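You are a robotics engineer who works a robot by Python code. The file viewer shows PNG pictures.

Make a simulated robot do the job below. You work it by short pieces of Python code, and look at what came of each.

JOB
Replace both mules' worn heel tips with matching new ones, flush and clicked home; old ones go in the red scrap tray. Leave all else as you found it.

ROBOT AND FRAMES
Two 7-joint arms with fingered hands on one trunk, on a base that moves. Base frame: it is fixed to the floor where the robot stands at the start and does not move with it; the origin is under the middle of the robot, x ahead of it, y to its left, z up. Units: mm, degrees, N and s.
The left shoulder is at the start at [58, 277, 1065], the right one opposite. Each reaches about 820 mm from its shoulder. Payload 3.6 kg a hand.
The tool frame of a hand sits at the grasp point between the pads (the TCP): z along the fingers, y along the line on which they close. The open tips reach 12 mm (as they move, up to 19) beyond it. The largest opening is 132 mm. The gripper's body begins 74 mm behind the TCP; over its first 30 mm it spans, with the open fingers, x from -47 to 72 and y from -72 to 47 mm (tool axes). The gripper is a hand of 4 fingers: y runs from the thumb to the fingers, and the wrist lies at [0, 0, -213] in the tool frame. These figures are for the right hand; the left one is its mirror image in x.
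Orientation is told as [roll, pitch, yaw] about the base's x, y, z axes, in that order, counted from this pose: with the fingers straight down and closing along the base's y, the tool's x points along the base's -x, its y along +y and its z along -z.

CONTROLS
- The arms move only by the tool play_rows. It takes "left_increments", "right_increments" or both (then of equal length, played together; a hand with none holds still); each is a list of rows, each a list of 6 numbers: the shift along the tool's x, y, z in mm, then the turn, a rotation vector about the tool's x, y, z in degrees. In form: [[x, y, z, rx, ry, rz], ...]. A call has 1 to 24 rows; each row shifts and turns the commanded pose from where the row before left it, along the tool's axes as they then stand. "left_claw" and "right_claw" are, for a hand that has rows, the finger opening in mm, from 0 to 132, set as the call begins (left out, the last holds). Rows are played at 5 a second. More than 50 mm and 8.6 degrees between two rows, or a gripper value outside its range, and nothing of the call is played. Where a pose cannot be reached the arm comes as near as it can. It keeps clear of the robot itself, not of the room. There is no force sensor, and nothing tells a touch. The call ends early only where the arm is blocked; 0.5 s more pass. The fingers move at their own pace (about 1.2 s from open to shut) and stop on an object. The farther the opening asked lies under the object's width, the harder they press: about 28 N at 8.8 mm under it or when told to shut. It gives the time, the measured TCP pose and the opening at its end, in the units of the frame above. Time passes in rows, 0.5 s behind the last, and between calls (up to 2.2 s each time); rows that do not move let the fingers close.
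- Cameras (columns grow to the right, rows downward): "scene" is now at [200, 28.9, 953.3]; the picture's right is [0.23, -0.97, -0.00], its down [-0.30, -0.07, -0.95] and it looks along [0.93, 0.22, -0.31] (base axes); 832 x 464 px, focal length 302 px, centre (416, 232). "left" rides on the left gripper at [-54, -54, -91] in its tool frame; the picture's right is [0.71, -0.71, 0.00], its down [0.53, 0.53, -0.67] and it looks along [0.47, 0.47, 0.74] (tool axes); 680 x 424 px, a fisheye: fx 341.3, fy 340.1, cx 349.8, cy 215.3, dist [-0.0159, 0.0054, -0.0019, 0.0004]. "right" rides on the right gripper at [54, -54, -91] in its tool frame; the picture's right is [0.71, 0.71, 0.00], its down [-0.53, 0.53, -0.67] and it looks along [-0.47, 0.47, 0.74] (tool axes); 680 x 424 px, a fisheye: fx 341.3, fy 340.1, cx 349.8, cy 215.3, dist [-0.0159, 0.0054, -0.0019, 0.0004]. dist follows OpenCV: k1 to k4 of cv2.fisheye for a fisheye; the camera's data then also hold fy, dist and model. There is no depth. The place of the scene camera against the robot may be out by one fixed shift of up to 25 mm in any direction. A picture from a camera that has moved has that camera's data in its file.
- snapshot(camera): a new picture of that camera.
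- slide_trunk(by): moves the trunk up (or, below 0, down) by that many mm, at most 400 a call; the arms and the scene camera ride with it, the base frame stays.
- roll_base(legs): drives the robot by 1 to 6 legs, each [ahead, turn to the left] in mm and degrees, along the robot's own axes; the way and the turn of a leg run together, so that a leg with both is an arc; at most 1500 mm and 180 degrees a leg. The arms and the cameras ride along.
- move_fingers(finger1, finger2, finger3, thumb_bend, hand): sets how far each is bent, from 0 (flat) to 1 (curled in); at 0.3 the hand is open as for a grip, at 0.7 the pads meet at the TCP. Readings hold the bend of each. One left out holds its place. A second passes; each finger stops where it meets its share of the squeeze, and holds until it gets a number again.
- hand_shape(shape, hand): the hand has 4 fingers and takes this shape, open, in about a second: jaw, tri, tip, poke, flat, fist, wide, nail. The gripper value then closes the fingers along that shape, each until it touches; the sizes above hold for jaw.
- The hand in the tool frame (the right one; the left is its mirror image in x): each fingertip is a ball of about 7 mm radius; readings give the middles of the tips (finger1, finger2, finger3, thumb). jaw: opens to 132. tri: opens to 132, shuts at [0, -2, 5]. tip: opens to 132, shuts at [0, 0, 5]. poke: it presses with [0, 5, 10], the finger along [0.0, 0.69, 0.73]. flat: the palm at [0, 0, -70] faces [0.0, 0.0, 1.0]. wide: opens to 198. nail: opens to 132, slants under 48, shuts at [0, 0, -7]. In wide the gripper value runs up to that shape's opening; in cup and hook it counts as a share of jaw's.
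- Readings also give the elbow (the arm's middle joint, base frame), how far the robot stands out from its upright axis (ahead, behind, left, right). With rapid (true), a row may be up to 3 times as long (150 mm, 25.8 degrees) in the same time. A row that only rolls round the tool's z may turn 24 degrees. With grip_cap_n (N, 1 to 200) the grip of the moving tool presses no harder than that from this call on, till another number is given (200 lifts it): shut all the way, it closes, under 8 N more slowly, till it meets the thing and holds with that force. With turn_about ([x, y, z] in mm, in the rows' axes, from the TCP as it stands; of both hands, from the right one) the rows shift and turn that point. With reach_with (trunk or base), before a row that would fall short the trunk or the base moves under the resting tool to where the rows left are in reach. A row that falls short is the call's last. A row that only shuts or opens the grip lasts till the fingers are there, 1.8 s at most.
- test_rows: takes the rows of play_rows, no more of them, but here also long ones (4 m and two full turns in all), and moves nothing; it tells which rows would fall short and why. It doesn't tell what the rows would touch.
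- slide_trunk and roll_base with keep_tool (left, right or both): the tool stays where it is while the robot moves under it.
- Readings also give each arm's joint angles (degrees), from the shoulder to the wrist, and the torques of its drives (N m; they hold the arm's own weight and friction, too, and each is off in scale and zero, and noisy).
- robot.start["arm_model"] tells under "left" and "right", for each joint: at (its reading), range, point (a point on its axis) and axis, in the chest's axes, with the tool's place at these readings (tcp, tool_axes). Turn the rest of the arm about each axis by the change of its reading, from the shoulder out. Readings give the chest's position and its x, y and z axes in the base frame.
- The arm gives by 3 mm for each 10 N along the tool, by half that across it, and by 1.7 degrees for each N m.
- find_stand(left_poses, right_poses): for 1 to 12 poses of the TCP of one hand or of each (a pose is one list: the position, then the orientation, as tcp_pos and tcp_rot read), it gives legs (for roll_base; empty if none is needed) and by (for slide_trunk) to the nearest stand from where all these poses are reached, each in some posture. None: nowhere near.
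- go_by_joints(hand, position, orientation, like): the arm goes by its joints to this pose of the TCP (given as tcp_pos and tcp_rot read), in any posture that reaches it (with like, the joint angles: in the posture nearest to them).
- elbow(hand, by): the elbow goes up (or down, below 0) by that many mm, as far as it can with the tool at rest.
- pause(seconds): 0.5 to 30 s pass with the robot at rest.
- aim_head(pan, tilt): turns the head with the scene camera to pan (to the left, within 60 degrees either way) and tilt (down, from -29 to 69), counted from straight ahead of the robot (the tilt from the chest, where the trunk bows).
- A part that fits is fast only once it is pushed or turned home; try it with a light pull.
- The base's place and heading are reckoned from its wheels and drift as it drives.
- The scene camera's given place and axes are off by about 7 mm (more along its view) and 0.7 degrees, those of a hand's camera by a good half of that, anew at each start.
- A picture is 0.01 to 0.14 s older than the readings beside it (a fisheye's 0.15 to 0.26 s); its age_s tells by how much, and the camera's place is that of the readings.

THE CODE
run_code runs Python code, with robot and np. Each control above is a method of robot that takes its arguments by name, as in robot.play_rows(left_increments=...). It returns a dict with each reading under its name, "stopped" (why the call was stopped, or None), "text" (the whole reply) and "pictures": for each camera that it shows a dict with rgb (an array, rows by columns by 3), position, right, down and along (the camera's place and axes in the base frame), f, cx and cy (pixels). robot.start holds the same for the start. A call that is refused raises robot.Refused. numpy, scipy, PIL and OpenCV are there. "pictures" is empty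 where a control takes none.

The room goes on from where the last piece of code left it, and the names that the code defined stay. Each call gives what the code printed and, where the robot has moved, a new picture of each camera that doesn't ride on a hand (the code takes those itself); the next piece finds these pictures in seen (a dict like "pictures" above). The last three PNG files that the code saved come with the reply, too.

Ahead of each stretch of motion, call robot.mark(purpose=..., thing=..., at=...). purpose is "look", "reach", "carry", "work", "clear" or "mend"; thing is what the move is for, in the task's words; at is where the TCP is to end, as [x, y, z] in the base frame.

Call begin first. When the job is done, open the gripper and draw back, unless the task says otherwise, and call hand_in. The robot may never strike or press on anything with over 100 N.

Request:
begin()

```text
The code runs in /workdir/runs/start0.
clock: 0.0
left_tcp_pos: [421.6, 249.2, 1037.4]
left_tcp_rot: [0.0, 0.0, -0.1]
left_opening: 132.1
left_shape: jaw
left_bend: [0.3, 0.3, 0.3, 0.3]
left_fingertips: [[-73.3, -0.2, 5.1], [0.6, 73.2, 5.7], [73.2, 0.4, 5.1], [0.2, -73.1, 4.8]]
left_joint angles: [88.0, 63.6, -44.3, 105.8, -73.1, 115.2, -23.3]
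left_joint torques: [9.38, 4.06, 4.25, -0.31, -0.13, 0.14, -0.15]
left_elbow: [290.4, 477.0, 1122.4]
right_tcp_pos: [464.2, -133.8, 1101.7]
right_tcp_rot: [0.0, 0.2, -0.1]
right_opening: 132.0
right_shape: jaw
right_bend: [0.3, 0.3, 0.3, 0.3]
right_fingertips: [[71.9, 0.2, 5.4], [-0.8, 71.8, 4.5], [-72.0, 0.1, 4.8], [0.7, -73.3, 5.0]]
right_joint angles: [108.0, 44.5, -56.5, 81.1, 107.3, -115.2, -23.2]
right_joint torques: [13.3, 3.96, 4.95, -0.45, 0.07, -0.05, 0.21]
right_elbow: [333.8, -361.2, 1185.2]
trunk travel left (down, up): [-325.0, 351.0]
robot x, y, heading: [1.4, -0.5, -0.2]
stands out: [544.0, 250.0, 549.0, 433.0]
chest position: [17.2, -0.2, 1047.4]
chest axes: [[0.9969, 0.0, -0.0789], [0.0, 1.0, 0.0], [0.0789, 0.0, 0.9969]]
head pan, tilt: [13.4, 17.9]
at 0 s; pictures: scene
```

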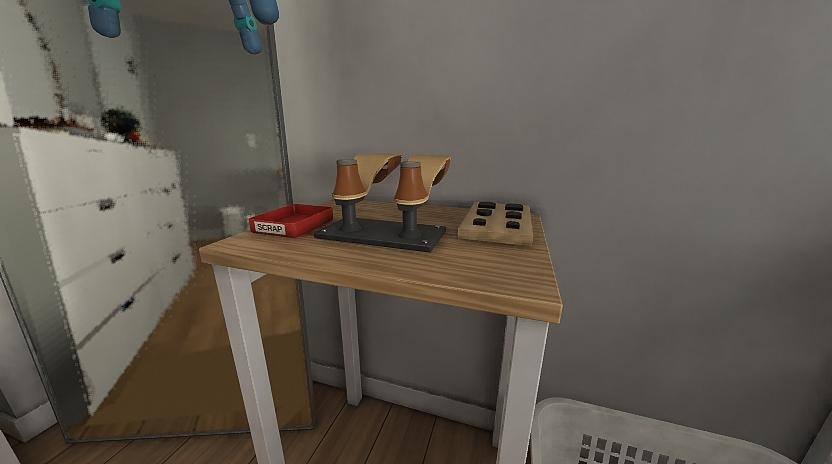

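```python
import numpy as np, cv2
from PIL import Image
print(robot.start.keys())
p=robot.start['pictures']['scene']
print({k:v for k,v in p.items() if k!='rgb'})
im=Image.fromarray(p['rgb'])
im.crop((230,130,570,280)).resize((1700,750),Image.LANCZOS).save('a.png')
r=robot.snapshot(camera='left'); print(r['text']); Image.fromarray(r['pictures']['left']['rgb']).save('l.png')
r=robot.snapshot(camera='right'); print({k:v for k,v in r['pictures']['right'].items() if k!='rgb'}); Image.fromarray(r['pictures']['right']['rgb']).save('r.png')
print(robot.start['arm_model'])
```

```text
dict_keys(['stopped', 'text', 'clock', 'left_tcp_pos', 'left_tcp_rot', 'left_opening', 'left_shape', 'left_bend', 'left_fingertips', 'left_joint angles', 'left_joint torques', 'left_elbow', 'right_tcp_pos', 'right_tcp_rot', 'right_opening', 'right_shape', 'right_bend', 'right_fingertips', 'right_joint angles', 'right_joint torques', 'right_elbow', 'trunk travel left (down, up)', 'robot x, y, heading', 'stands out', 'chest position', 'chest axes', 'head pan, tilt', 'pictures', 'arm_model'])
{'position': array([200. ,  28.9, 953.3]), 'right': array([ 2.317e-01, -9.728e-01, -2.000e-04]), 'down': array([-0.2992, -0.071 , -0.9515]), 'along': array([ 0.9256,  0.2205, -0.3075]), 'f': 302.4, 'cx': 416.0, 'cy': 232.0, 'age_s': 0.082}
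taken
{'position': array([ 410.4, -190.5, 1191.4]), 'right': array([-0.7078,  0.7064,  0.0012]), 'down': array([0.5265, 0.5265, 0.6676]), 'along': array([ 0.4709,  0.4731, -0.7446]), 'f': 341.3, 'cx': 349.8, 'cy': 215.3, 'fy': 340.1, 'dist': array([-0.0159,  0.0054, -0.0019,  0.0004]), 'model': 'fisheye', 'age_s': 0.195}
{'left': {'at': [87.99, 63.65, -44.27, 105.78, -73.11, 115.21, -23.3], 'range': [[-66.0, 170.0], [-23.0, 147.0], [-147.0, 147.0], [2.0, 144.0], [-164.0, 164.0], [-115.0, 115.0], [-172.0, 172.0]], 'point': [[18.8, 214.6, 1.4], [38.9, 276.9, 20.0], [103.3, 342.3, 38.0], [269.1, 475.7, 95.2], [322.4, 413.5, 146.5], [385.7, 250.8, 235.2], [390.0, 250.8, 180.4]], 'axis': [[0.0003, -0.9553, -0.2955], [0.0341, -0.2954, 0.9548], [-0.6883, -0.6996, -0.1919], [0.4951, -0.2597, -0.8291], [-0.3231, 0.8308, -0.4531], [0.9156, 0.3956, 0.0724], [-0.0789, 0.0003, 0.9969]], 'slides': [False, False, False, False, False, False, False], 'tcp': [402.5, 250.7, 23.0], 'tool_axes': [[-0.9969, -0.0001, -0.0789], [0.0, 1.0, -0.0003], [0.0789, -0.0003, -0.9969]]}, 'right': {'at': [108.04, 44.48, -56.5, 81.11, 107.27, -115.21, -23.17], 'range': [[-66.0, 170.0], [-23.0, 147.0], [-147.0, 147.0], [2.0, 144.0], [-164.0, 164.0], [-115.0, 115.0], [-172.0, 172.0]], 'point': [[18.8, -214.6, 1.4], [37.9, -274.9, 26.6], [117.0, -308.2, 64.0], [307.0, -360.0, 162.7], [360.0, -297.6, 214.2], [422.8, -134.7, 302.8], [427.1, -134.7, 248.0]], 'axis': [[-0.0003, -0.9553, 0.2955], [0.3106, -0.281, -0.9081], [0.8446, -0.3568, 0.3993], [-0.4997, -0.2574, 0.827], [0.3205, 0.8321, 0.4527], [0.9168, -0.3927, 0.0727], [0.079, 0.0, -0.9969]], 'slides': [False, False, False, False, False, False, False], 'tcp': [439.6, -134.7, 90.6], 'tool_axes': [[-0.9969, -0.0008, -0.079], [-0.0007, 1.0, -0.0001], [0.079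, 0.0, -0.9969]]}}
at 0 s; pictures: a.png, l.png, r.png
```

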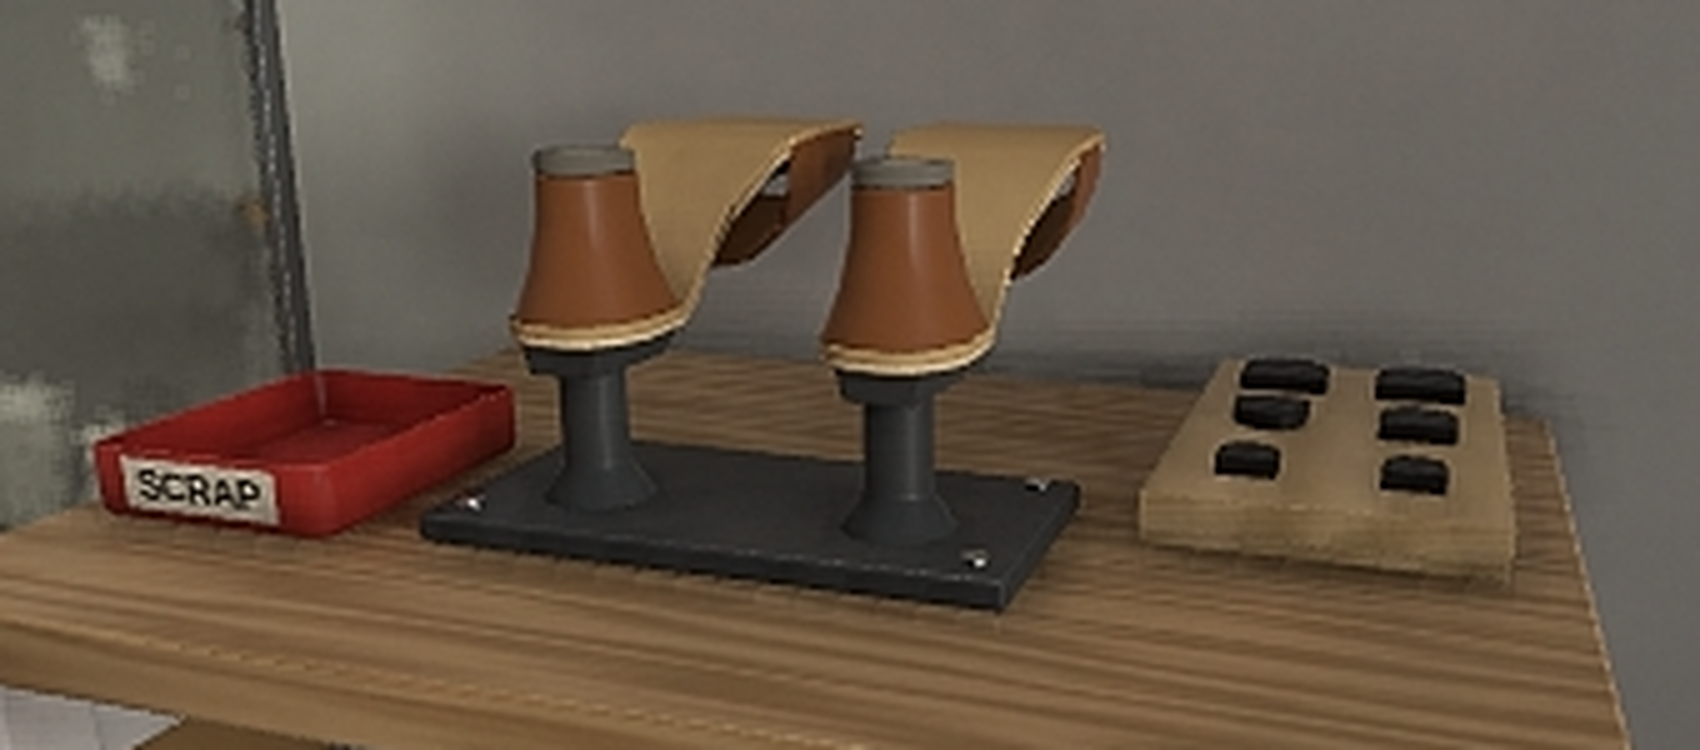

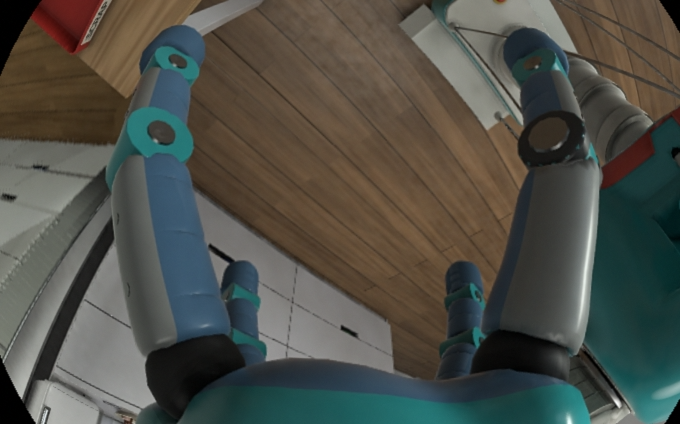

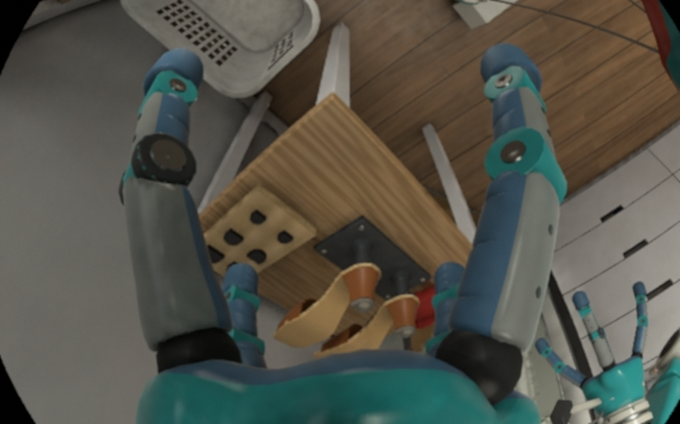

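```python
from scipy.spatial.transform import Rotation as Rot
from scipy.optimize import least_squares
np.set_printoptions(precision=2,suppress=True,linewidth=160)
def ray(c,u,v):
    fx=c['f']; fy=c.get('fy',fx)
    x=(u-c['cx'])/fx; y=(v-c['cy'])/fy
    if c.get('model')=='fisheye':
        td=np.hypot(x,y); k=c['dist']; t=td
        for i in range(20):
            t=td/(1+k[0]*t**2+k[1]*t**4+k[2]*t**6+k[3]*t**8)
        s=np.sin(t)/max(td,1e-12)
        d=np.array([x*s,y*s,np.cos(t)])
    else: d=np.array([x,y,1.])
    w=d[0]*np.array(c['right'])+d[1]*np.array(c['down'])+d[2]*np.array(c['along'])
    return w/np.linalg.norm(w)
def proj(c,P):
    P=np.atleast_2d(np.array(P,float))-c['position']
    x=P@c['right']; y=P@c['down']; z=P@c['along']
    fx=c['f']; fy=c.get('fy',fx)
    if c.get('model')=='fisheye':
        r=np.hypot(x,y); t=np.arctan2(r,z); k=c['dist']
        td=t*(1+k[0]*t**2+k[1]*t**4+k[2]*t**6+k[3]*t**8)
        s=td/np.maximum(r,1e-12)
        return np.c_[c['cx']+fx*x*s,c['cy']+fy*y*s]
    return np.c_[c['cx']+fx*x/z,c['cy']+fy*y/z]
def tri(obs):
    A=np.zeros((3,3)); b=np.zeros(3)
    for c,u,v in obs:
        d=ray(c,u,v); M=np.eye(3)-np.outer(d,d); A+=M; b+=M@c['position']
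    P=np.linalg.solve(A,b)
    return P,[float(np.linalg.norm(np.cross(P-c['position'],ray(c,u,v)))) for c,u,v in obs]
def onz(c,u,v,z):
    d=ray(c,u,v); return c['position']+d*(z-c['position'][2])/d[2]
def crop(c,box,s,name,grid=True):
    x0,y0,x1,y1=box
    im=cv2.resize(np.ascontiguousarray(c['rgb'][y0:y1,x0:x1]),None,fx=s,fy=s,interpolation=cv2.INTER_CUBIC)
    if grid:
        st=10 if (x1-x0)<=200 else 20
        for x in range((x0//st+1)*st,x1,st):
            X=int((x-x0+.5)*s); cv2.line(im,(X,0),(X,8),(255,255,0),1); cv2.putText(im,str(x),(X-12,20),0,0.38,(255,255,0),1)
        for y in range((y0//st+1)*st,y1,st):
            Y=int((y-y0+.5)*s); cv2.line(im,(0,Y),(8,Y),(255,255,0),1); cv2.putText(im,str(y),(10,Y+4),0,0.38,(255,255,0),1)
    if name: Image.fromarray(im).save(name)
    return im
S0=robot.start['pictures']['scene']; R0=r['pictures']['right']
crop(R0,(190,170,450,370),5,'a.png')
crop(S0,(440,185,560,260),10,'b.png')
crop(S0,(310,140,460,260),8,'c.png')
print(tri([(S0,562,304),(R0,333,94)]))
```

```text
(array([551.83, -76.59, 753.74]), [8.963377752375091, 8.96337775237507])
at 0 s; pictures: a.png, b.png, c.png
```

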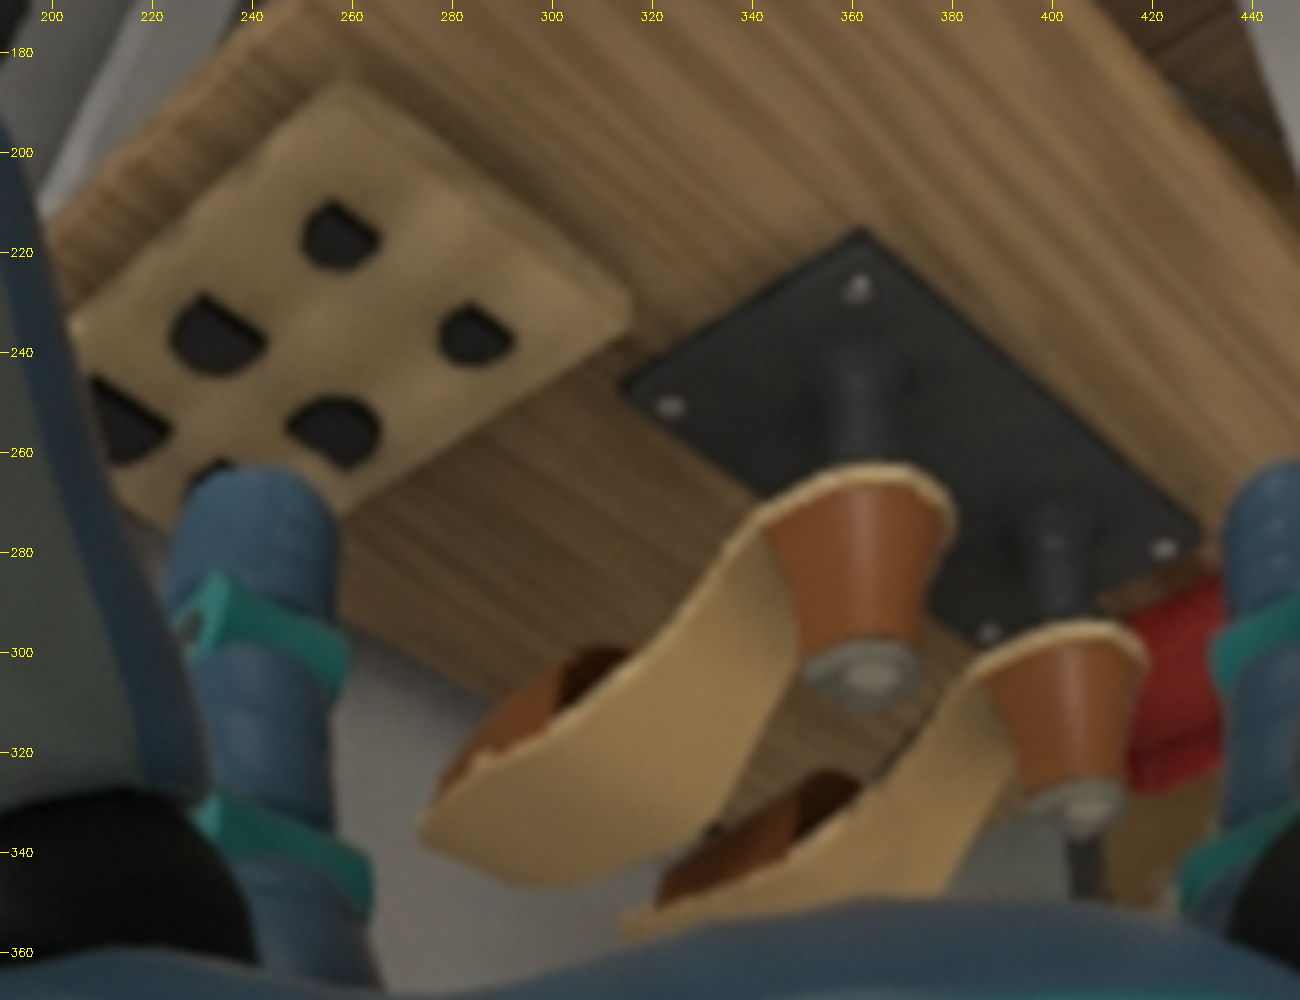

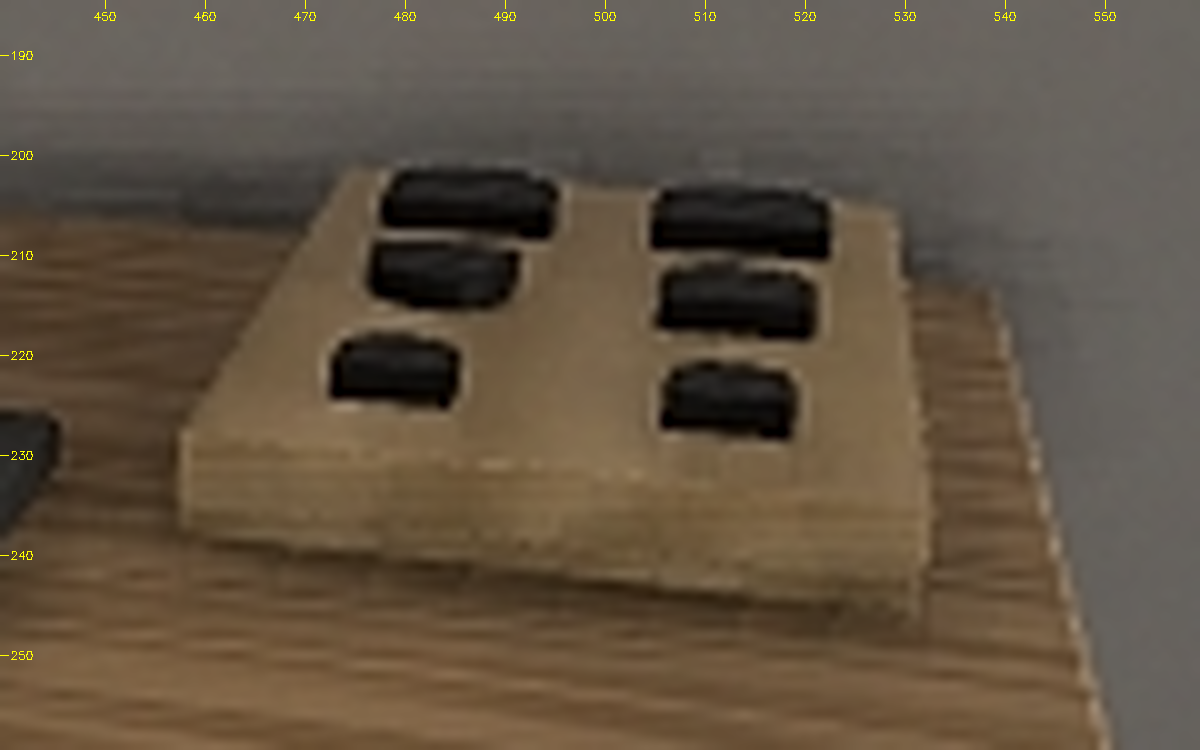

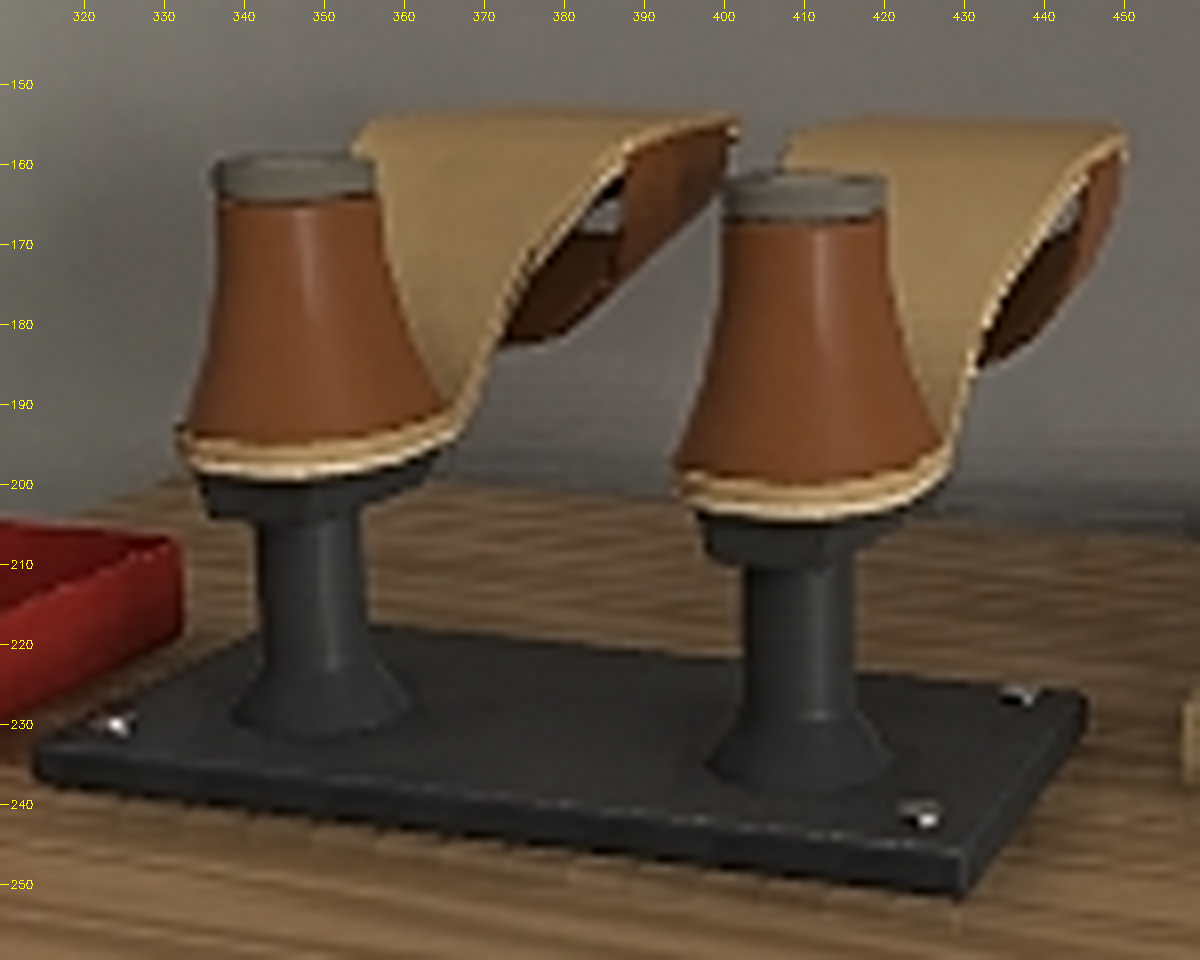

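```python
pts={'scrFR':((425,241),(361.3,227)),'scrBR':((437,226.3),(323.5,250.8)),'scrFL':((324,229.7),(422.2,279.2)),
'heelR':((410,161.8),(362.5,305.5)),'heelL':((346.5,159.2),(405,331.5)),
'tFR':((512.3,222.3),(257.5,218.8)),'tFL':((479,219.5),(284.5,238)),'tMR':((513,212.5),(233,238.5)),'tML':((484,210),(256.5,257)),
'blkFL':((457.5,227.5),(316,233)),'plFR':((430,246),(362,216.5)),'plBR':((445.5,226),(313,247)),'table':((562,304),(333,94)),'toeR':((450,156),(274,336))}
for k,(a,b) in pts.items():
    P,e=tri([(S0,*a),(R0,*b)]); print(k,P,np.round(e,1))
```

```text
scrFR [685.68 121.17 770.85] [9.4 9.4]
scrBR [777.79 115.82 770.99] [9.1 9.1]
scrFL [698.31 321.39 772.35] [10.1 10.1]
heelR [718.8  155.79 901.29] [9.8 9.8]
heelL [725.63 277.42 902.16] [10.7 10.7]
tFR [783.05 -28.12 788.68] [7.9 7.9]
tFL [787.49  33.86 788.12] [9.1 9.1]
tMR [854.28 -33.84 790.59] [8.2 8.2]
tML [865.96  26.39 789.31] [8.7 8.7]
blkFL [745.29  70.5  780.73] [10.4 10.4]
plFR [670.66 108.23 767.32] [10.7 10.7]
plBR [786.33  98.31 769.31] [10.9 10.9]
table [551.83 -76.59 753.74] [9. 9.]
toeR [908.07 113.76 902.46] [5.5 5.5]
at 0 s; pictures: none, as the robot has not moved
```

```python
# estimate fixed shift of scene camera perpendicular to both rays
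sh=[]
for k,(a,b) in pts.items():
    d1=ray(S0,*a); d2=ray(R0,*b); n=np.cross(d1,d2); n/=np.linalg.norm(n)
    sh.append(np.r_[n,(R0['position']-S0['position'])@n])
sh=np.array(sh); print(sh)
for nm,(u,v),z in [('tblFL',(200,249),754),('tblFR',(562,304),754),('tblBR',(539,213),754),('trayFL',(249,219),785),('trayFR',(294,223),785),('trayBR',(332,207),785),('trayBL',(293,204),785),('tBL',(486,203),790),('tBR',(514,205),790)]:
    print(nm,onz(S0,u,v,z))
L=[[720,277,900,0,0,0],[720,277,980,0,0,0],[718,155,900,0,0,0],[760,450,830,0,0,0],[860,-34,790,0,0,90],[865,26,790,0,0,0],[718,155,960,0,0,-90],[930,-34,790,0,0,90]]
print(robot.find_stand(left_poses=L)['text'])
```

```text
[[  0.06   0.8    0.6  -18.74]
 [  0.06   0.79   0.61 -18.3 ]
 [ -0.17   0.69   0.7  -20.12]
 [ -0.13   0.72   0.69 -19.66]
 [ -0.25   0.64   0.72 -21.34]
 [  0.21   0.83   0.51 -15.85]
 [  0.13   0.82   0.56 -18.18]
 [  0.2    0.83   0.52 -16.34]
 [  0.13   0.82   0.56 -17.47]
 [  0.1    0.81   0.57 -20.7 ]
 [  0.07   0.81   0.59 -21.49]
 [  0.07   0.81   0.59 -21.71]
 [  0.42   0.84   0.33 -17.93]
 [ -0.05   0.74   0.67 -10.98]]
tblFL [610.52 532.26 754.  ]
tblFR [560.52 -70.38 754.  ]
tblBR [1035.36 -108.41  754.  ]
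trayFL [711.88 509.37 785.  ]
trayFR [707.15 399.8  785.  ]
trayBR [851.75 394.21 785.  ]
trayBL [859.23 506.79 785.  ]
tBL [960.96  30.5  790.  ]
tBR [953.67 -35.96 790.  ]
legs: [[225.0, 0.0], [0.0, -60.0]]
by: 0.0
at 0 s; pictures: scene
```

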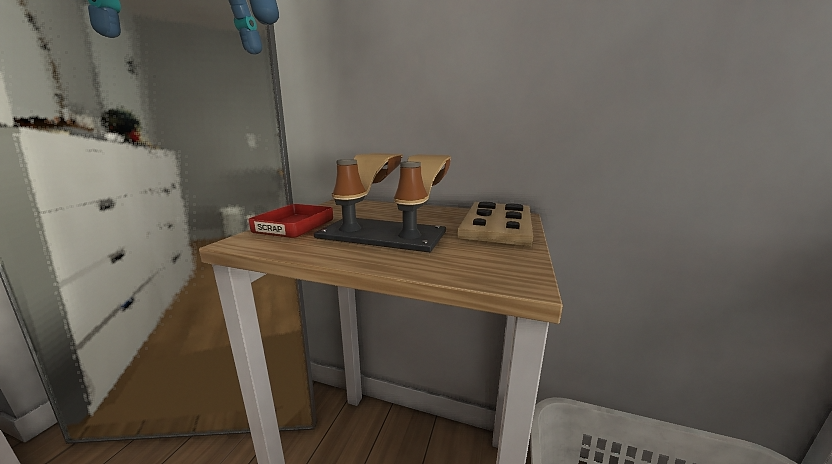

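```python
AM=robot.start['arm_model']
R_HOME=np.diag([-1.,1.,-1.])
def rpy2R(rpy): return Rot.from_euler('xyz',rpy,degrees=True).as_matrix()@R_HOME
def R2rpy(R): return Rot.from_matrix(R@R_HOME.T).as_euler('xyz',degrees=True)
def fk(h,q):
    m=AM[h]; R=np.eye(3); t=np.zeros(3); pts_=[]
    for i in range(7):
        a=np.array(m['axis'][i]); a=a/np.linalg.norm(a); p=np.array(m['point'][i])
        pts_.append(R@p+t)
        Ri=Rot.from_rotvec(a*np.radians(q[i]-m['at'][i])).as_matrix()
        t=t+R@(p-Ri@p); R=R@Ri
    return R@np.array(m['tcp'])+t, R@np.array(m['tool_axes']).T, pts_
CP=np.array(robot.start['chest position']); CA=np.array(robot.start['chest axes']).T
p,Rr,_=fk('left',AM['left']['at']); print(CP+CA@p, R2rpy(CA@Rr))
def ik(h,P,rpy,cp,ca=CA,q0=None):
    m=AM[h]; rg=np.array(m['range']); q0=np.array(m['at']) if q0 is None else np.array(q0)
    q0=np.clip(q0,rg[:,0]+1,rg[:,1]-1)
    Pt=ca.T@(np.array(P)-cp); Rt=ca.T@rpy2R(rpy); mid=rg.mean(1); hw=(rg[:,1]-rg[:,0])/2
    def f(q):
        p,R,_=fk(h,q); return np.r_[p-Pt,np.degrees(Rot.from_matrix(R@Rt.T).as_rotvec())*3,0.5*((q-mid)/hw)**3]
    s=least_squares(f,q0,bounds=(rg[:,0],rg[:,1]))
    return s.x,np.linalg.norm(s.fun[:6]),cp+ca@fk(h,s.x)[2][3]
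for dx,dz in [(180,0),(180,100),(220,0),(220,100)]:
    print(dx,dz)
    for l in L:
        q,e,el=ik('left',l[:3],l[3:],CP+[dx,0,dz]); print('  ',l,q.round(0),round(e,1),el.round(0))
```

```text
[ 420.27  250.5  1038.57] [-0.02  0.    0.  ]
180 0
   [720, 277, 900, 0, 0, 0] [102.  60. -94.  84. -72.  80. -49.] 0.0 [ 487.  445. 1152.]
   [720, 277, 980, 0, 0, 0] [112.  61. -97.  80. -65.  87. -52.] 0.0 [ 477.  434. 1196.]
   [718, 155, 900, 0, 0, 0] [106.  45. -94.  80. -70.  79. -37.] 0.0 [ 524.  366. 1157.]
   [760, 450, 830, 0, 0, 0] [ 86.  64. -89.  59. -75.  79. -79.] 0.0 [ 476.  478. 1091.]
   [860, -34, 790, 0, 0, 90] [ 95.  -3. -84.  11. -82.  67.  33.] 61.1 [ 516.  137. 1032.]
   [865, 26, 790, 0, 0, 0] [ 94.   1. -84.  11. -82.  71. -62.] 48.1 [ 527.  161. 1033.]
   [718, 155, 960, 0, 0, -90] [ 111.   46.  -92.   77.  -66.   86. -129.] 0.0 [ 516.  362. 1183.]
   [930, -34, 790, 0, 0, 90] [ 94.  -1. -84.  11. -85.  57.  31.] 103.3 [ 521.  149. 1028.]
180 100
   [720, 277, 900, 0, 0, 0] [ 89.  57. -90.  84. -82.  74. -46.] 0.0 [ 499.  447. 1190.]
   [720, 277, 980, 0, 0, 0] [ 99.  60. -93.  85. -74.  79. -48.] 0.0 [ 490.  446. 1240.]
   [718, 155, 900, 0, 0, 0] [ 94.  41. -92.  80. -80.  73. -35.] 0.0 [ 537.  367. 1191.]
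   [760, 450, 830, 0, 0, 0] [ 74.  57. -84.  53. -80.  72. -80.] 0.0 [ 484.  467. 1129.]
   [860, -34, 790, 0, 0, 90] [ 86.  -5. -84.  11. -88.  57.  33.] 73.7 [ 508.  142. 1082.]
   [865, 26, 790, 0, 0, 0] [ 85.  -1. -84.  11. -87.  60. -62.] 60.4 [ 518.  165. 1082.]
   [718, 155, 960, 0, 0, -90] [ 100.   44.  -91.   81.  -76.   78. -125.] 0.0 [ 531.  370. 1225.]
   [930, -34, 790, 0, 0, 90] [ 85.  -3. -83.  11. -91.  48.  32.] 117.2 [ 513.  153. 1080.]
220 0
   [720, 277, 900, 0, 0, 0] [101.  66. -92.  96. -74.  80. -42.] 0.0 [ 508.  469. 1157.]
   [720, 277, 980, 0, 0, 0] [112.  67. -95.  92. -66.  86. -46.] 0.0 [ 495.  459. 1200.]
   [718, 155, 900, 0, 0, 0] [106.  49. -93.  92. -71.  78. -30.] 0.0 [ 554.  388. 1165.]
   [760, 450, 830, 0, 0, 0] [ 85.  72. -88.  74. -77.  77. -72.] 0.0 [ 483.  511. 1101.]
   [860, -34, 790, 0, 0, 90] [ 96.  -5. -85.  11. -81.  73.  34.] 38.1 [ 553.  130. 1033.]
   [865, 26, 790, 0, 0, 0] [ 95.   0. -84.  11. -81.  77. -61.] 24.5 [ 564.  154. 1034.]
   [718, 155, 960, 0, 0, -90] [ 112.   51.  -91.   89.  -66.   84. -122.] 0.0 [ 544.  385. 1192.]
   [930, -34, 790, 0, 0, 90] [ 95.  -2. -84.  11. -83.  63.  32.] 78.8 [ 559.  142. 1030.]
220 100
   [720, 277, 900, 0, 0, 0] [ 88.  62. -90.  96. -84.  73. -40.] 0.0 [ 522.  471. 1195.]
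   [720, 277, 980, 0, 0, 0] [ 99.  66. -92.  97. -76.  78. -42.] 0.0 [ 511.  470. 1245.]
   [718, 155, 900, 0, 0, 0] [ 94.  46. -92.  92. -83.  72. -27.] 0.0 [ 569.  388. 1198.]
   [760, 450, 830, 0, 0, 0] [ 72.  66. -84.  69. -83.  69. -73.] 0.0 [ 493.  504. 1142.]
   [860, -34, 790, 0, 0, 90] [ 86.  -7. -85.  11. -87.  62.  35.] 50.3 [ 544.  134. 1082.]
   [865, 26, 790, 0, 0, 0] [ 85.  -2. -85.  11. -86.  65. -61.] 36.4 [ 556.  158. 1082.]
   [718, 155, 960, 0, 0, -90] [ 100.   48.  -91.   93.  -77.   76. -118.] 0.0 [ 561.  391. 1234.]
   [930, -34, 790, 0, 0, 90] [ 85.  -4. -84.  11. -89.  53.  33.] 91.9 [ 550.  147. 1081.]
at 0 s; pictures: none, as the robot has not moved
```

```python
L0=robot.snapshot(camera='left')['pictures']['left']
for z in (150,250,350):
    print(z,onz(L0,398,25,z),onz(L0,487,130,z),onz(L0,423,5,z),onz(R0,472,28,z),onz(R0,452,8,z))
print('basket',[onz(S0,535,405,z) for z in (250,350,450)],[onz(R0,250,97,z) for z in (250,350,450)],[onz(R0,318,20,z) for z in (250,350,450)])
def Rz(a): return Rot.from_euler('z',a,degrees=True).as_matrix()
L=[[722,277,900,0,0,0],[722,277,980,0,0,0],[718,155,900,0,0,0],[718,155,980,0,0,0],[770,440,820,0,0,0],[854,-34,790,0,0,90],[854,-34,790,0,0,-90],[865,26,790,0,0,0],[718,155,960,0,0,-90],[718,155,960,0,0,90],[800,30,980,0,0,0]]
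for bx,by,hd,dz in [(200,0,-25,0),(200,0,-25,80),(194,-43,-25,0),(194,-43,-25,80),(175,-46,-30,80)]:
    print(bx,by,hd,dz)
    cp=np.array([bx,by,dz])+Rz(hd)@CP; ca=Rz(hd)@CA
    for l in L:
        q,e,el=ik('left',l[:3],l[3:],cp,ca); print('  ',l,q.round(0),round(e,1),el.round(0))
```

```text
150 [266.01 215.27 150.  ] [-197.15  215.79  150.  ] [264.62 121.83 150.  ] [258.27 188.58 150.  ] [268.27  98.47 150.  ]
250 [287.56 213.26 250.  ] [-128.26  213.73  250.  ] [286.31 129.37 250.  ] [272.88 152.18 250.  ] [281.92  70.72 250.  ]
350 [309.1  211.25 350.  ] [-59.37 211.66 350.  ] [308.   136.91 350.  ] [287.49 115.78 350.  ] [295.57  42.97 350.  ]
basket [array([ 898.09, -138.63,  250.  ]), array([ 798.83, -114.81,  350.  ]), array([699.57, -90.99, 450.  ])] [array([ 880.02, -140.7 ,  250.  ]), array([ 830.13, -145.99,  350.  ]), array([ 780.25, -151.28,  450.  ])] [array([ 571.44, -147.2 ,  250.  ]), array([ 554.33, -151.8 ,  350.  ]), array([ 537.23, -156.4 ,  450.  ])]
200 0 -25 0
   [722, 277, 900, 0, 0, 0] [ 55. 107. -51. 117. -75.  82. -38.] 0.0 [ 524.  486. 1147.]
   [722, 277, 980, 0, 0, 0] [ 79. 108. -62. 113. -69.  94. -39.] 0.0 [ 521.  483. 1161.]
   [718, 155, 900, 0, 0, 0] [ 93.  89. -85. 118. -77.  81. -18.] 0.0 [ 602.  417. 1151.]
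   [718, 155, 980, 0, 0, 0] [108.  90. -89. 114. -68.  90. -21.] 0.0 [ 590.  415. 1183.]
   [770, 440, 820, 0, 0, 0] [ 19. 111. -40.  92. -68.  65. -72.] 0.0 [ 509.  494. 1146.]
   [854, -34, 790, 0, 0, 90] [ 89.  41. -91.  58. -78.  76.  58.] 0.0 [ 680.  188. 1068.]
   [854, -34, 790, 0, 0, -90] [  89.   41.  -89.   58.  -79.   77. -122.] 0.0 [ 680.  189. 1065.]
   [865, 26, 790, 0, 0, 0] [ 87.  50. -90.  65. -79.  75. -35.] 0.0 [ 682.  239. 1072.]
   [718, 155, 960, 0, 0, -90] [ 103.   90.  -86.  115.  -70.   88. -110.] 0.0 [ 594.  416. 1174.]
   [718, 155, 960, 0, 0, 90] [105.  90. -88. 115. -70.  87.  70.] 0.0 [ 593.  416. 1176.]
   [800, 30, 980, 0, 0, 0] [112.  63. -97.  83. -65.  87. -26.] 0.0 [ 650.  278. 1197.]
200 0 -25 80
   [722, 277, 900, 0, 0, 0] [ 48. 103. -57. 118. -84.  71. -35.] 0.0 [ 539.  484. 1201.]
   [722, 277, 980, 0, 0, 0] [ 55. 107. -51. 117. -75.  82. -38.] 0.0 [ 524.  486. 1227.]
   [718, 155, 900, 0, 0, 0] [ 79.  86. -82. 118. -87.  74. -16.] 0.0 [ 616.  414. 1191.]
   [718, 155, 980, 0, 0, 0] [ 93.  89. -85. 118. -77.  81. -18.] 0.0 [ 602.  417. 1231.]
   [770, 440, 820, 0, 0, 0] [ 25. 102. -52.  89. -75.  58. -70.] 0.0 [ 527.  497. 1179.]
   [854, -34, 790, 0, 0, 90] [ 81.  35. -88.  50. -84.  71.  55.] 0.0 [ 674.  174. 1093.]
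   [854, -34, 790, 0, 0, -90] [  80.   35.  -87.   50.  -85.   72. -125.] 0.0 [ 674.  174. 1091.]
   [865, 26, 790, 0, 0, 0] [ 78.  45. -87.  58. -84.  70. -37.] 0.0 [ 679.  226. 1099.]
   [718, 155, 960, 0, 0, -90] [  89.   89.  -83.  119.  -79.   79. -107.] 0.0 [ 606.  417. 1220.]
   [718, 155, 960, 0, 0, 90] [ 90.  89. -84. 119. -79.  79.  73.] 0.0 [ 605.  417. 1222.]
   [800, 30, 980, 0, 0, 0] [101.  62. -93.  87. -72.  80. -23.] 0.0 [ 665.  283. 1233.]
194 -43 -25 0
   [722, 277, 900, 0, 0, 0] [-16. 105.  21. 110. -76.  85. -45.] 0.0 [ 497.  459. 1129.]
   [722, 277, 980, 0, 0, 0] [ 23. 121. -17. 107. -60.  85. -52.] 0.0 [ 479.  434. 1206.]
   [718, 155, 900, 0, 0, 0] [ 88.  96. -81. 118. -77.  82. -25.] 0.0 [ 572.  402. 1147.]
   [718, 155, 980, 0, 0, 0] [104.  97. -85. 114. -69.  92. -27.] 0.0 [ 563.  399. 1174.]
   [770, 440, 820, 0, 0, 0] [ 18. 111. -43.  84. -64.  65. -82.] 0.0 [ 503.  452. 1143.]
   [854, -34, 790, 0, 0, 90] [ 88.  48. -90.  64. -79.  75.  57.] 0.0 [ 676.  184. 1072.]
   [854, -34, 790, 0, 0, -90] [  87.   48.  -88.   64.  -80.   76. -123.] 0.0 [ 676.  185. 1068.]
   [865, 26, 790, 0, 0, 0] [ 85.  56. -89.  68. -79.  75. -37.] 0.0 [ 673.  230. 1075.]
   [718, 155, 960, 0, 0, -90] [  98.   97.  -83.  115.  -71.   90. -116.] 0.0 [ 565.  401. 1166.]
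   [718, 155, 960, 0, 0, 90] [100.  97. -84. 115. -71.  89.  63.] 0.0 [ 565.  400. 1167.]
   [800, 30, 980, 0, 0, 0] [111.  69. -96.  86. -66.  88. -29.] 0.0 [ 637.  269. 1193.]
194 -43 -25 80
   [722, 277, 900, 0, 0, 0] [ 23. 107. -34. 113. -80.  69. -44.] 0.0 [ 512.  451. 1211.]
   [722, 277, 980, 0, 0, 0] [-16. 105.  21. 110. -76.  85. -45.] 0.0 [ 497.  459. 1209.]
   [718, 155, 900, 0, 0, 0] [ 73.  92. -77. 118. -86.  74. -23.] 0.0 [ 585.  400. 1192.]
   [718, 155, 980, 0, 0, 0] [ 88.  96. -81. 118. -77.  82. -25.] 0.0 [ 572.  402. 1227.]
   [770, 440, 820, 0, 0, 0] [ 22. 102. -52.  81. -70.  58. -80.] 0.0 [ 519.  456. 1176.]
   [854, -34, 790, 0, 0, 90] [ 79.  43. -88.  57. -84.  70.  55.] 0.0 [ 673.  171. 1098.]
   [854, -34, 790, 0, 0, -90] [  79.   42.  -86.   57.  -85.   71. -125.] 0.0 [ 673.  171. 1096.]
   [865, 26, 790, 0, 0, 0] [ 76.  51. -86.  62. -85.  69. -39.] 0.0 [ 672.  218. 1102.]
   [718, 155, 960, 0, 0, -90] [  82.   95.  -78.  118.  -79.   80. -114.] 0.0 [ 575.  403. 1217.]
   [718, 155, 960, 0, 0, 90] [ 84.  95. -80. 119. -79.  80.  66.] 0.0 [ 575.  402. 1219.]
   [800, 30, 980, 0, 0, 0] [100.  69. -93.  90. -73.  81. -26.] 0.0 [ 650.  275. 1231.]
175 -46 -30 80
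   [722, 277, 900, 0, 0, 0] [ 27. 117. -48. 113. -73.  59. -50.] 0.0 [ 511.  417. 1253.]
   [722, 277, 980, 0, 0, 0] [-30.  95.  39. 108. -81.  93. -47.] 0.0 [ 494.  454. 1173.]
   [718, 155, 900, 0, 0, 0] [ 61.  99. -67. 119. -85.  73. -25.] 0.0 [ 574.  391. 1197.]
   [718, 155, 980, 0, 0, 0] [ 75. 103. -69. 118. -76.  82. -28.] 0.0 [ 560.  395. 1225.]
   [770, 440, 820, 0, 0, 0] [ 10. 106. -48.  78. -60.  54. -87.] 0.0 [ 528.  428. 1192.]
   [854, -34, 790, 0, 0, 90] [ 76.  50. -86.  60. -84.  69.  55.] 0.0 [ 674.  170. 1101.]
   [854, -34, 790, 0, 0, -90] [  76.   50.  -85.   60.  -85.   70. -125.] 0.0 [ 674.  171. 1099.]
   [865, 26, 790, 0, 0, 0] [ 73.  58. -85.  64. -84.  69. -40.] 0.0 [ 671.  214. 1105.]
   [718, 155, 960, 0, 0, -90] [  69.  102.  -66.  119.  -78.   80. -117.] 0.0 [ 563.  395. 1217.]
   [718, 155, 960, 0, 0, 90] [ 71. 103. -68. 119. -78.  80.  63.] 0.0 [ 563.  395. 1219.]
   [800, 30, 980, 0, 0, 0] [ 97.  76. -91.  92. -74.  81. -27.] 0.0 [ 646.  272. 1228.]
at 0 s; pictures: none, as the robot has not moved
```

```python
robot.mark(purpose='reach',thing='worn heel tips (stand at the table)',at=[690,92,1037])
r=robot.roll_base(legs=[[115,0],[100,-18]]); print(r['text'])
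r=robot.aim_head(pan=50,tilt=15); print(r['text'])
ST=r
S1=robot.snapshot(camera='scene')['pictures']['scene']
L1=robot.snapshot(camera='left')['pictures']['left']
R1=robot.snapshot(camera='right')['pictures']['right']
crop(L1,(0,0,680,424),2,'l.png',False); crop(R1,(0,0,680,424),2,'r.png',False)
```

```text
clock: 2.8
left_tcp_pos: [690.3, 112.6, 1037.3]
left_tcp_rot: [-0.1, 0.2, -17.3]
left_opening: 132.1
left_shape: jaw
left_bend: [0.3, 0.3, 0.3, 0.3]
left_fingertips: [[-73.3, -0.2, 5.1], [0.6, 73.2, 5.7], [73.2, 0.4, 5.1], [0.2, -73.1, 4.8]]
left_joint angles: [88.0, 63.6, -44.3, 105.7, -73.1, 115.2, -23.3]
left_joint torques: [9.37, 4.01, 4.36, 0.04, -0.17, 0.21, -0.15]
left_elbow: [636.7, 364.9, 1120.4]
right_tcp_pos: [616.8, -269.1, 1100.6]
right_tcp_rot: [0.0, 0.1, -17.2]
right_opening: 132.0
right_shape: jaw
right_bend: [0.3, 0.3, 0.3, 0.3]
right_fingertips: [[71.9, 0.2, 5.4], [-0.8, 71.8, 4.5], [-72.0, 0.1, 4.8], [0.7, -73.3, 5.0]]
right_joint angles: [108.0, 44.5, -56.5, 81.1, 107.3, -115.3, -23.1]
right_joint torques: [12.97, 4.14, 5.32, -0.14, 0.12, -0.06, 0.19]
right_elbow: [429.6, -444.3, 1185.4]
trunk travel left (down, up): [-325.0, 351.0]
robot x, y, heading: [217.3, -4.7, -17.2]
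stands out: [544.0, 259.0, 549.0, 433.0]
chest position: [231.3, -7.7, 1048.0]
chest axes: [[0.9523, -0.2946, -0.0789], [0.2956, 0.9553, 0.0002], [0.0754, -0.0235, 0.9969]]
head pan, tilt: [13.4, 17.9]
clock: 4.3
left_tcp_pos: [690.6, 112.2, 1037.3]
left_tcp_rot: [0.0, 0.1, -17.4]
left_opening: 132.1
left_shape: jaw
left_bend: [0.3, 0.3, 0.3, 0.3]
left_fingertips: [[-73.3, -0.2, 5.1], [0.6, 73.2, 5.7], [73.2, 0.4, 5.1], [0.2, -73.1, 4.8]]
left_joint angles: [88.0, 63.6, -44.3, 105.7, -73.1, 115.2, -23.3]
left_joint torques: [9.43, 4.56, 4.15, 0.2, -0.13, 0.12, -0.13]
left_elbow: [632.9, 363.0, 1120.6]
right_tcp_pos: [616.6, -269.3, 1100.6]
right_tcp_rot: [0.0, 0.1, -17.2]
right_opening: 132.0
right_shape: jaw
right_bend: [0.3, 0.3, 0.3, 0.3]
right_fingertips: [[71.9, 0.2, 5.4], [-0.8, 71.8, 4.5], [-72.0, 0.1, 4.8], [0.7, -73.3, 5.0]]
right_joint angles: [108.0, 44.5, -56.4, 81.1, 107.3, -115.3, -23.1]
right_joint torques: [13.48, 3.8, 5.2, -0.41, 0.06, -0.06, 0.19]
right_elbow: [429.6, -444.3, 1185.4]
trunk travel left (down, up): [-325.0, 351.0]
robot x, y, heading: [217.4, -4.7, -17.3]
stands out: [544.0, 257.0, 549.0, 433.0]
chest position: [231.4, -7.5, 1048.0]
chest axes: [[0.952, -0.2959, -0.079], [0.2968, 0.9549, 0.0], [0.0754, -0.0234, 0.9969]]
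head pan, tilt: [50.0, 15.1]
at 4 s; pictures: scene, l.png, r.png
```

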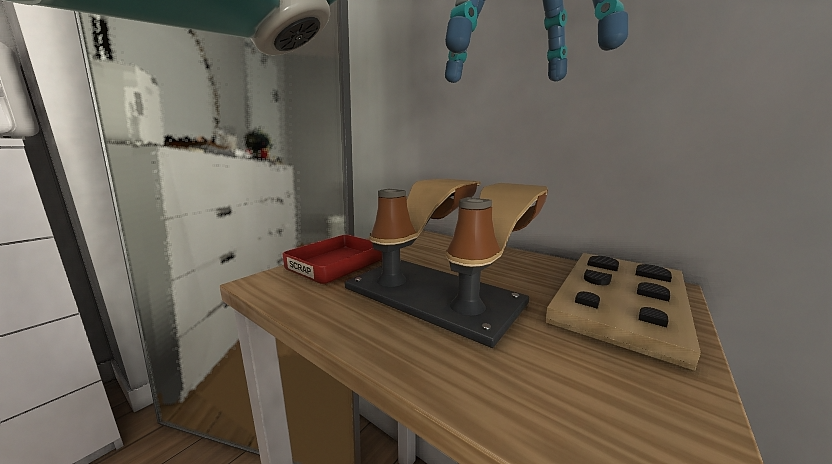

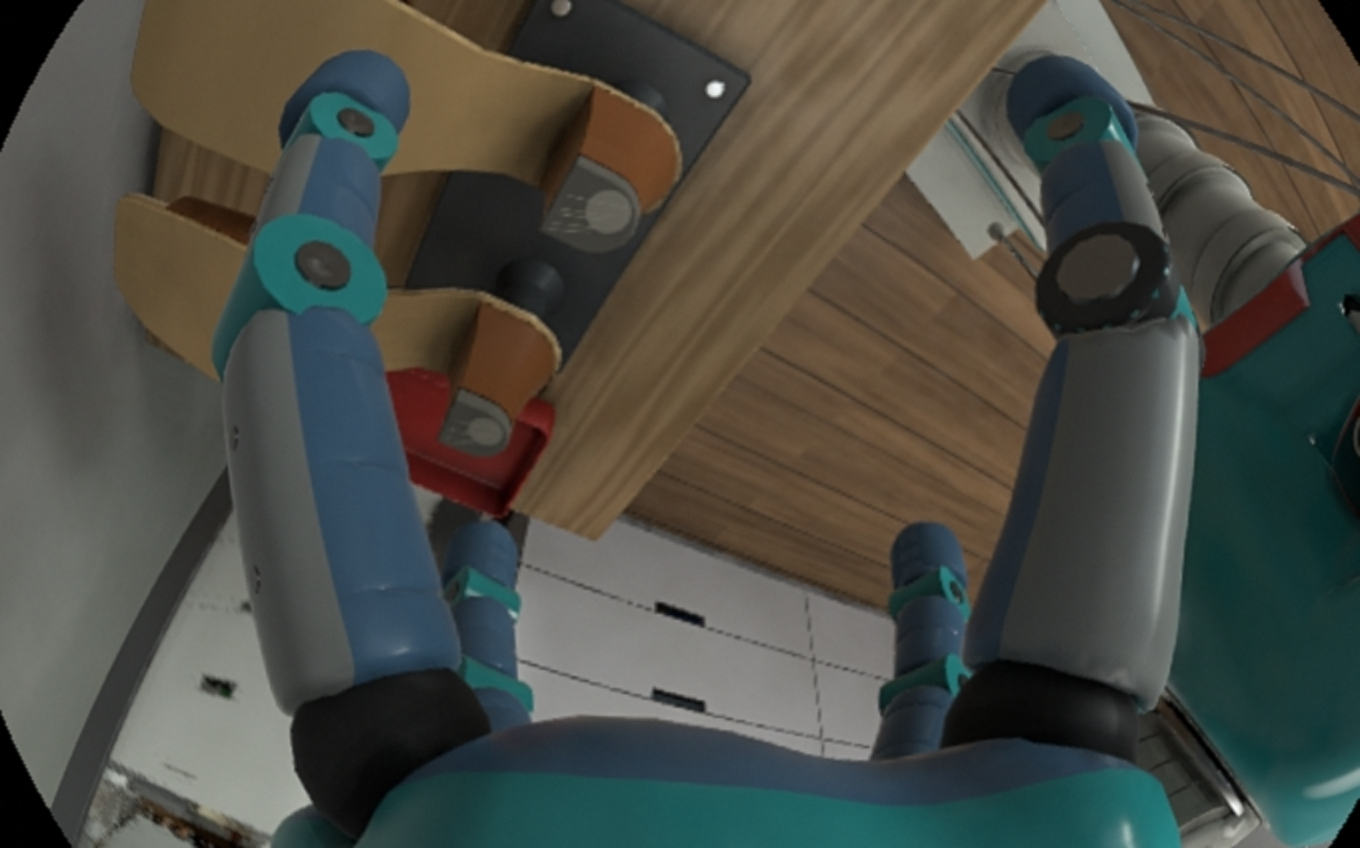

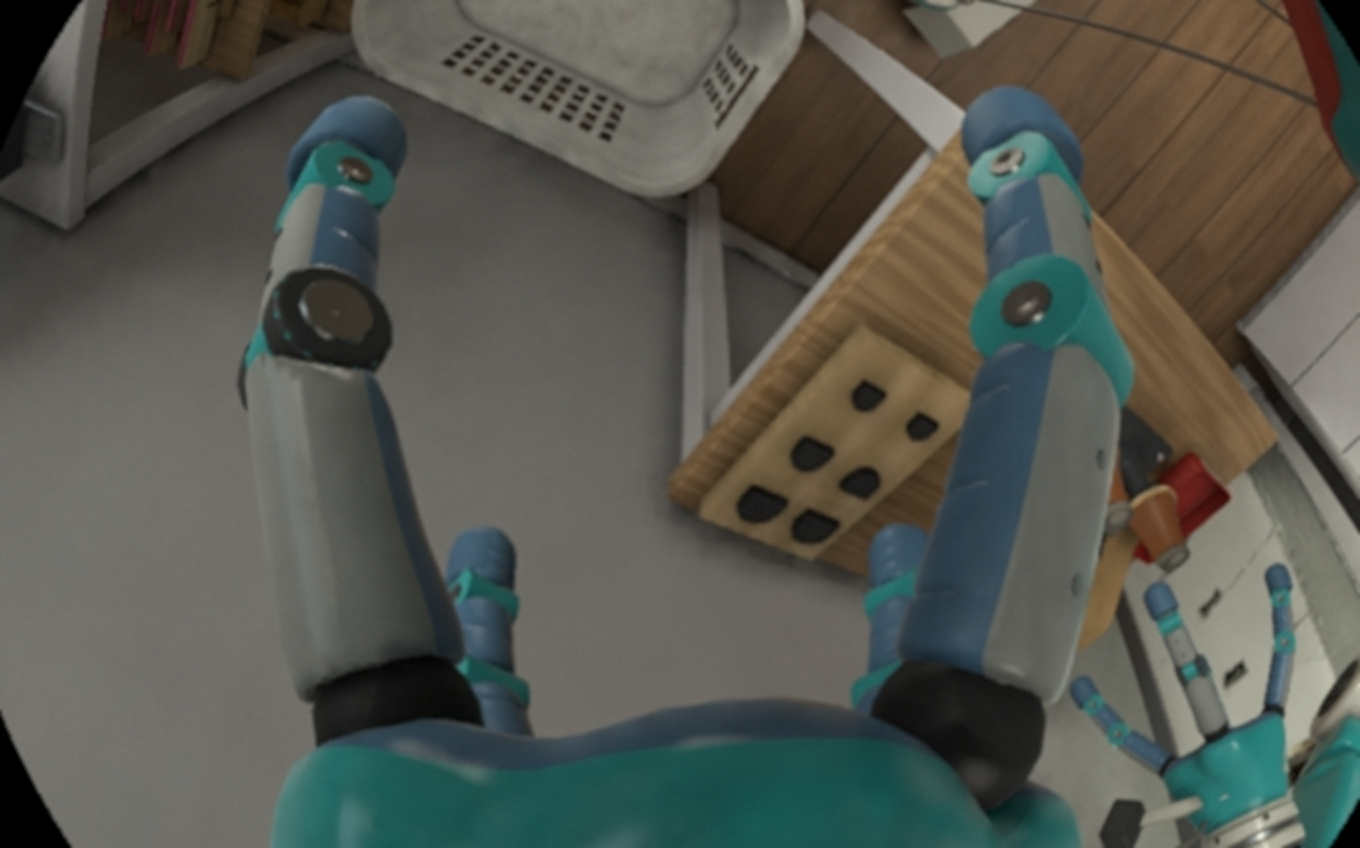

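```python
crop(L1,(255,55,345,140),12,'a.png')
crop(L1,(200,170,290,265),11,'b.png')
crop(S1,(360,170,540,280),8,'c.png')
for c in (S1,L1,R1): print({k:v for k,v in c.items() if k!='rgb'})
```

```text
{'position': array([395.1,  41.9, 959.3]), 'right': array([ 0.54, -0.84, -0.  ]), 'down': array([-0.22, -0.14, -0.97]), 'along': array([ 0.81,  0.52, -0.26]), 'f': 302.4, 'cx': 416.0, 'cy': 232.0, 'age_s': 0.083}
{'position': array([ 726.6,   43. , 1126.6]), 'right': array([-0.89, -0.47,  0.  ]), 'down': array([-0.34,  0.66,  0.67]), 'along': array([-0.31,  0.59, -0.74]), 'f': 341.3, 'cx': 349.8, 'cy': 215.3, 'fy': 340.1, 'dist': array([-0.02,  0.01, -0.  ,  0.  ]), 'model': 'fisheye', 'age_s': 0.251}
{'position': array([ 550.2, -305.6, 1191.3]), 'right': array([-0.47,  0.88,  0.  ]), 'down': array([0.66, 0.35, 0.67]), 'along': array([ 0.59,  0.31, -0.74]), 'f': 341.3, 'cx': 349.8, 'cy': 215.3, 'fy': 340.1, 'dist': array([-0.02,  0.01, -0.  ,  0.  ]), 'model': 'fisheye', 'age_s': 0.196}
at 4 s; pictures: a.png, b.png, c.png
```

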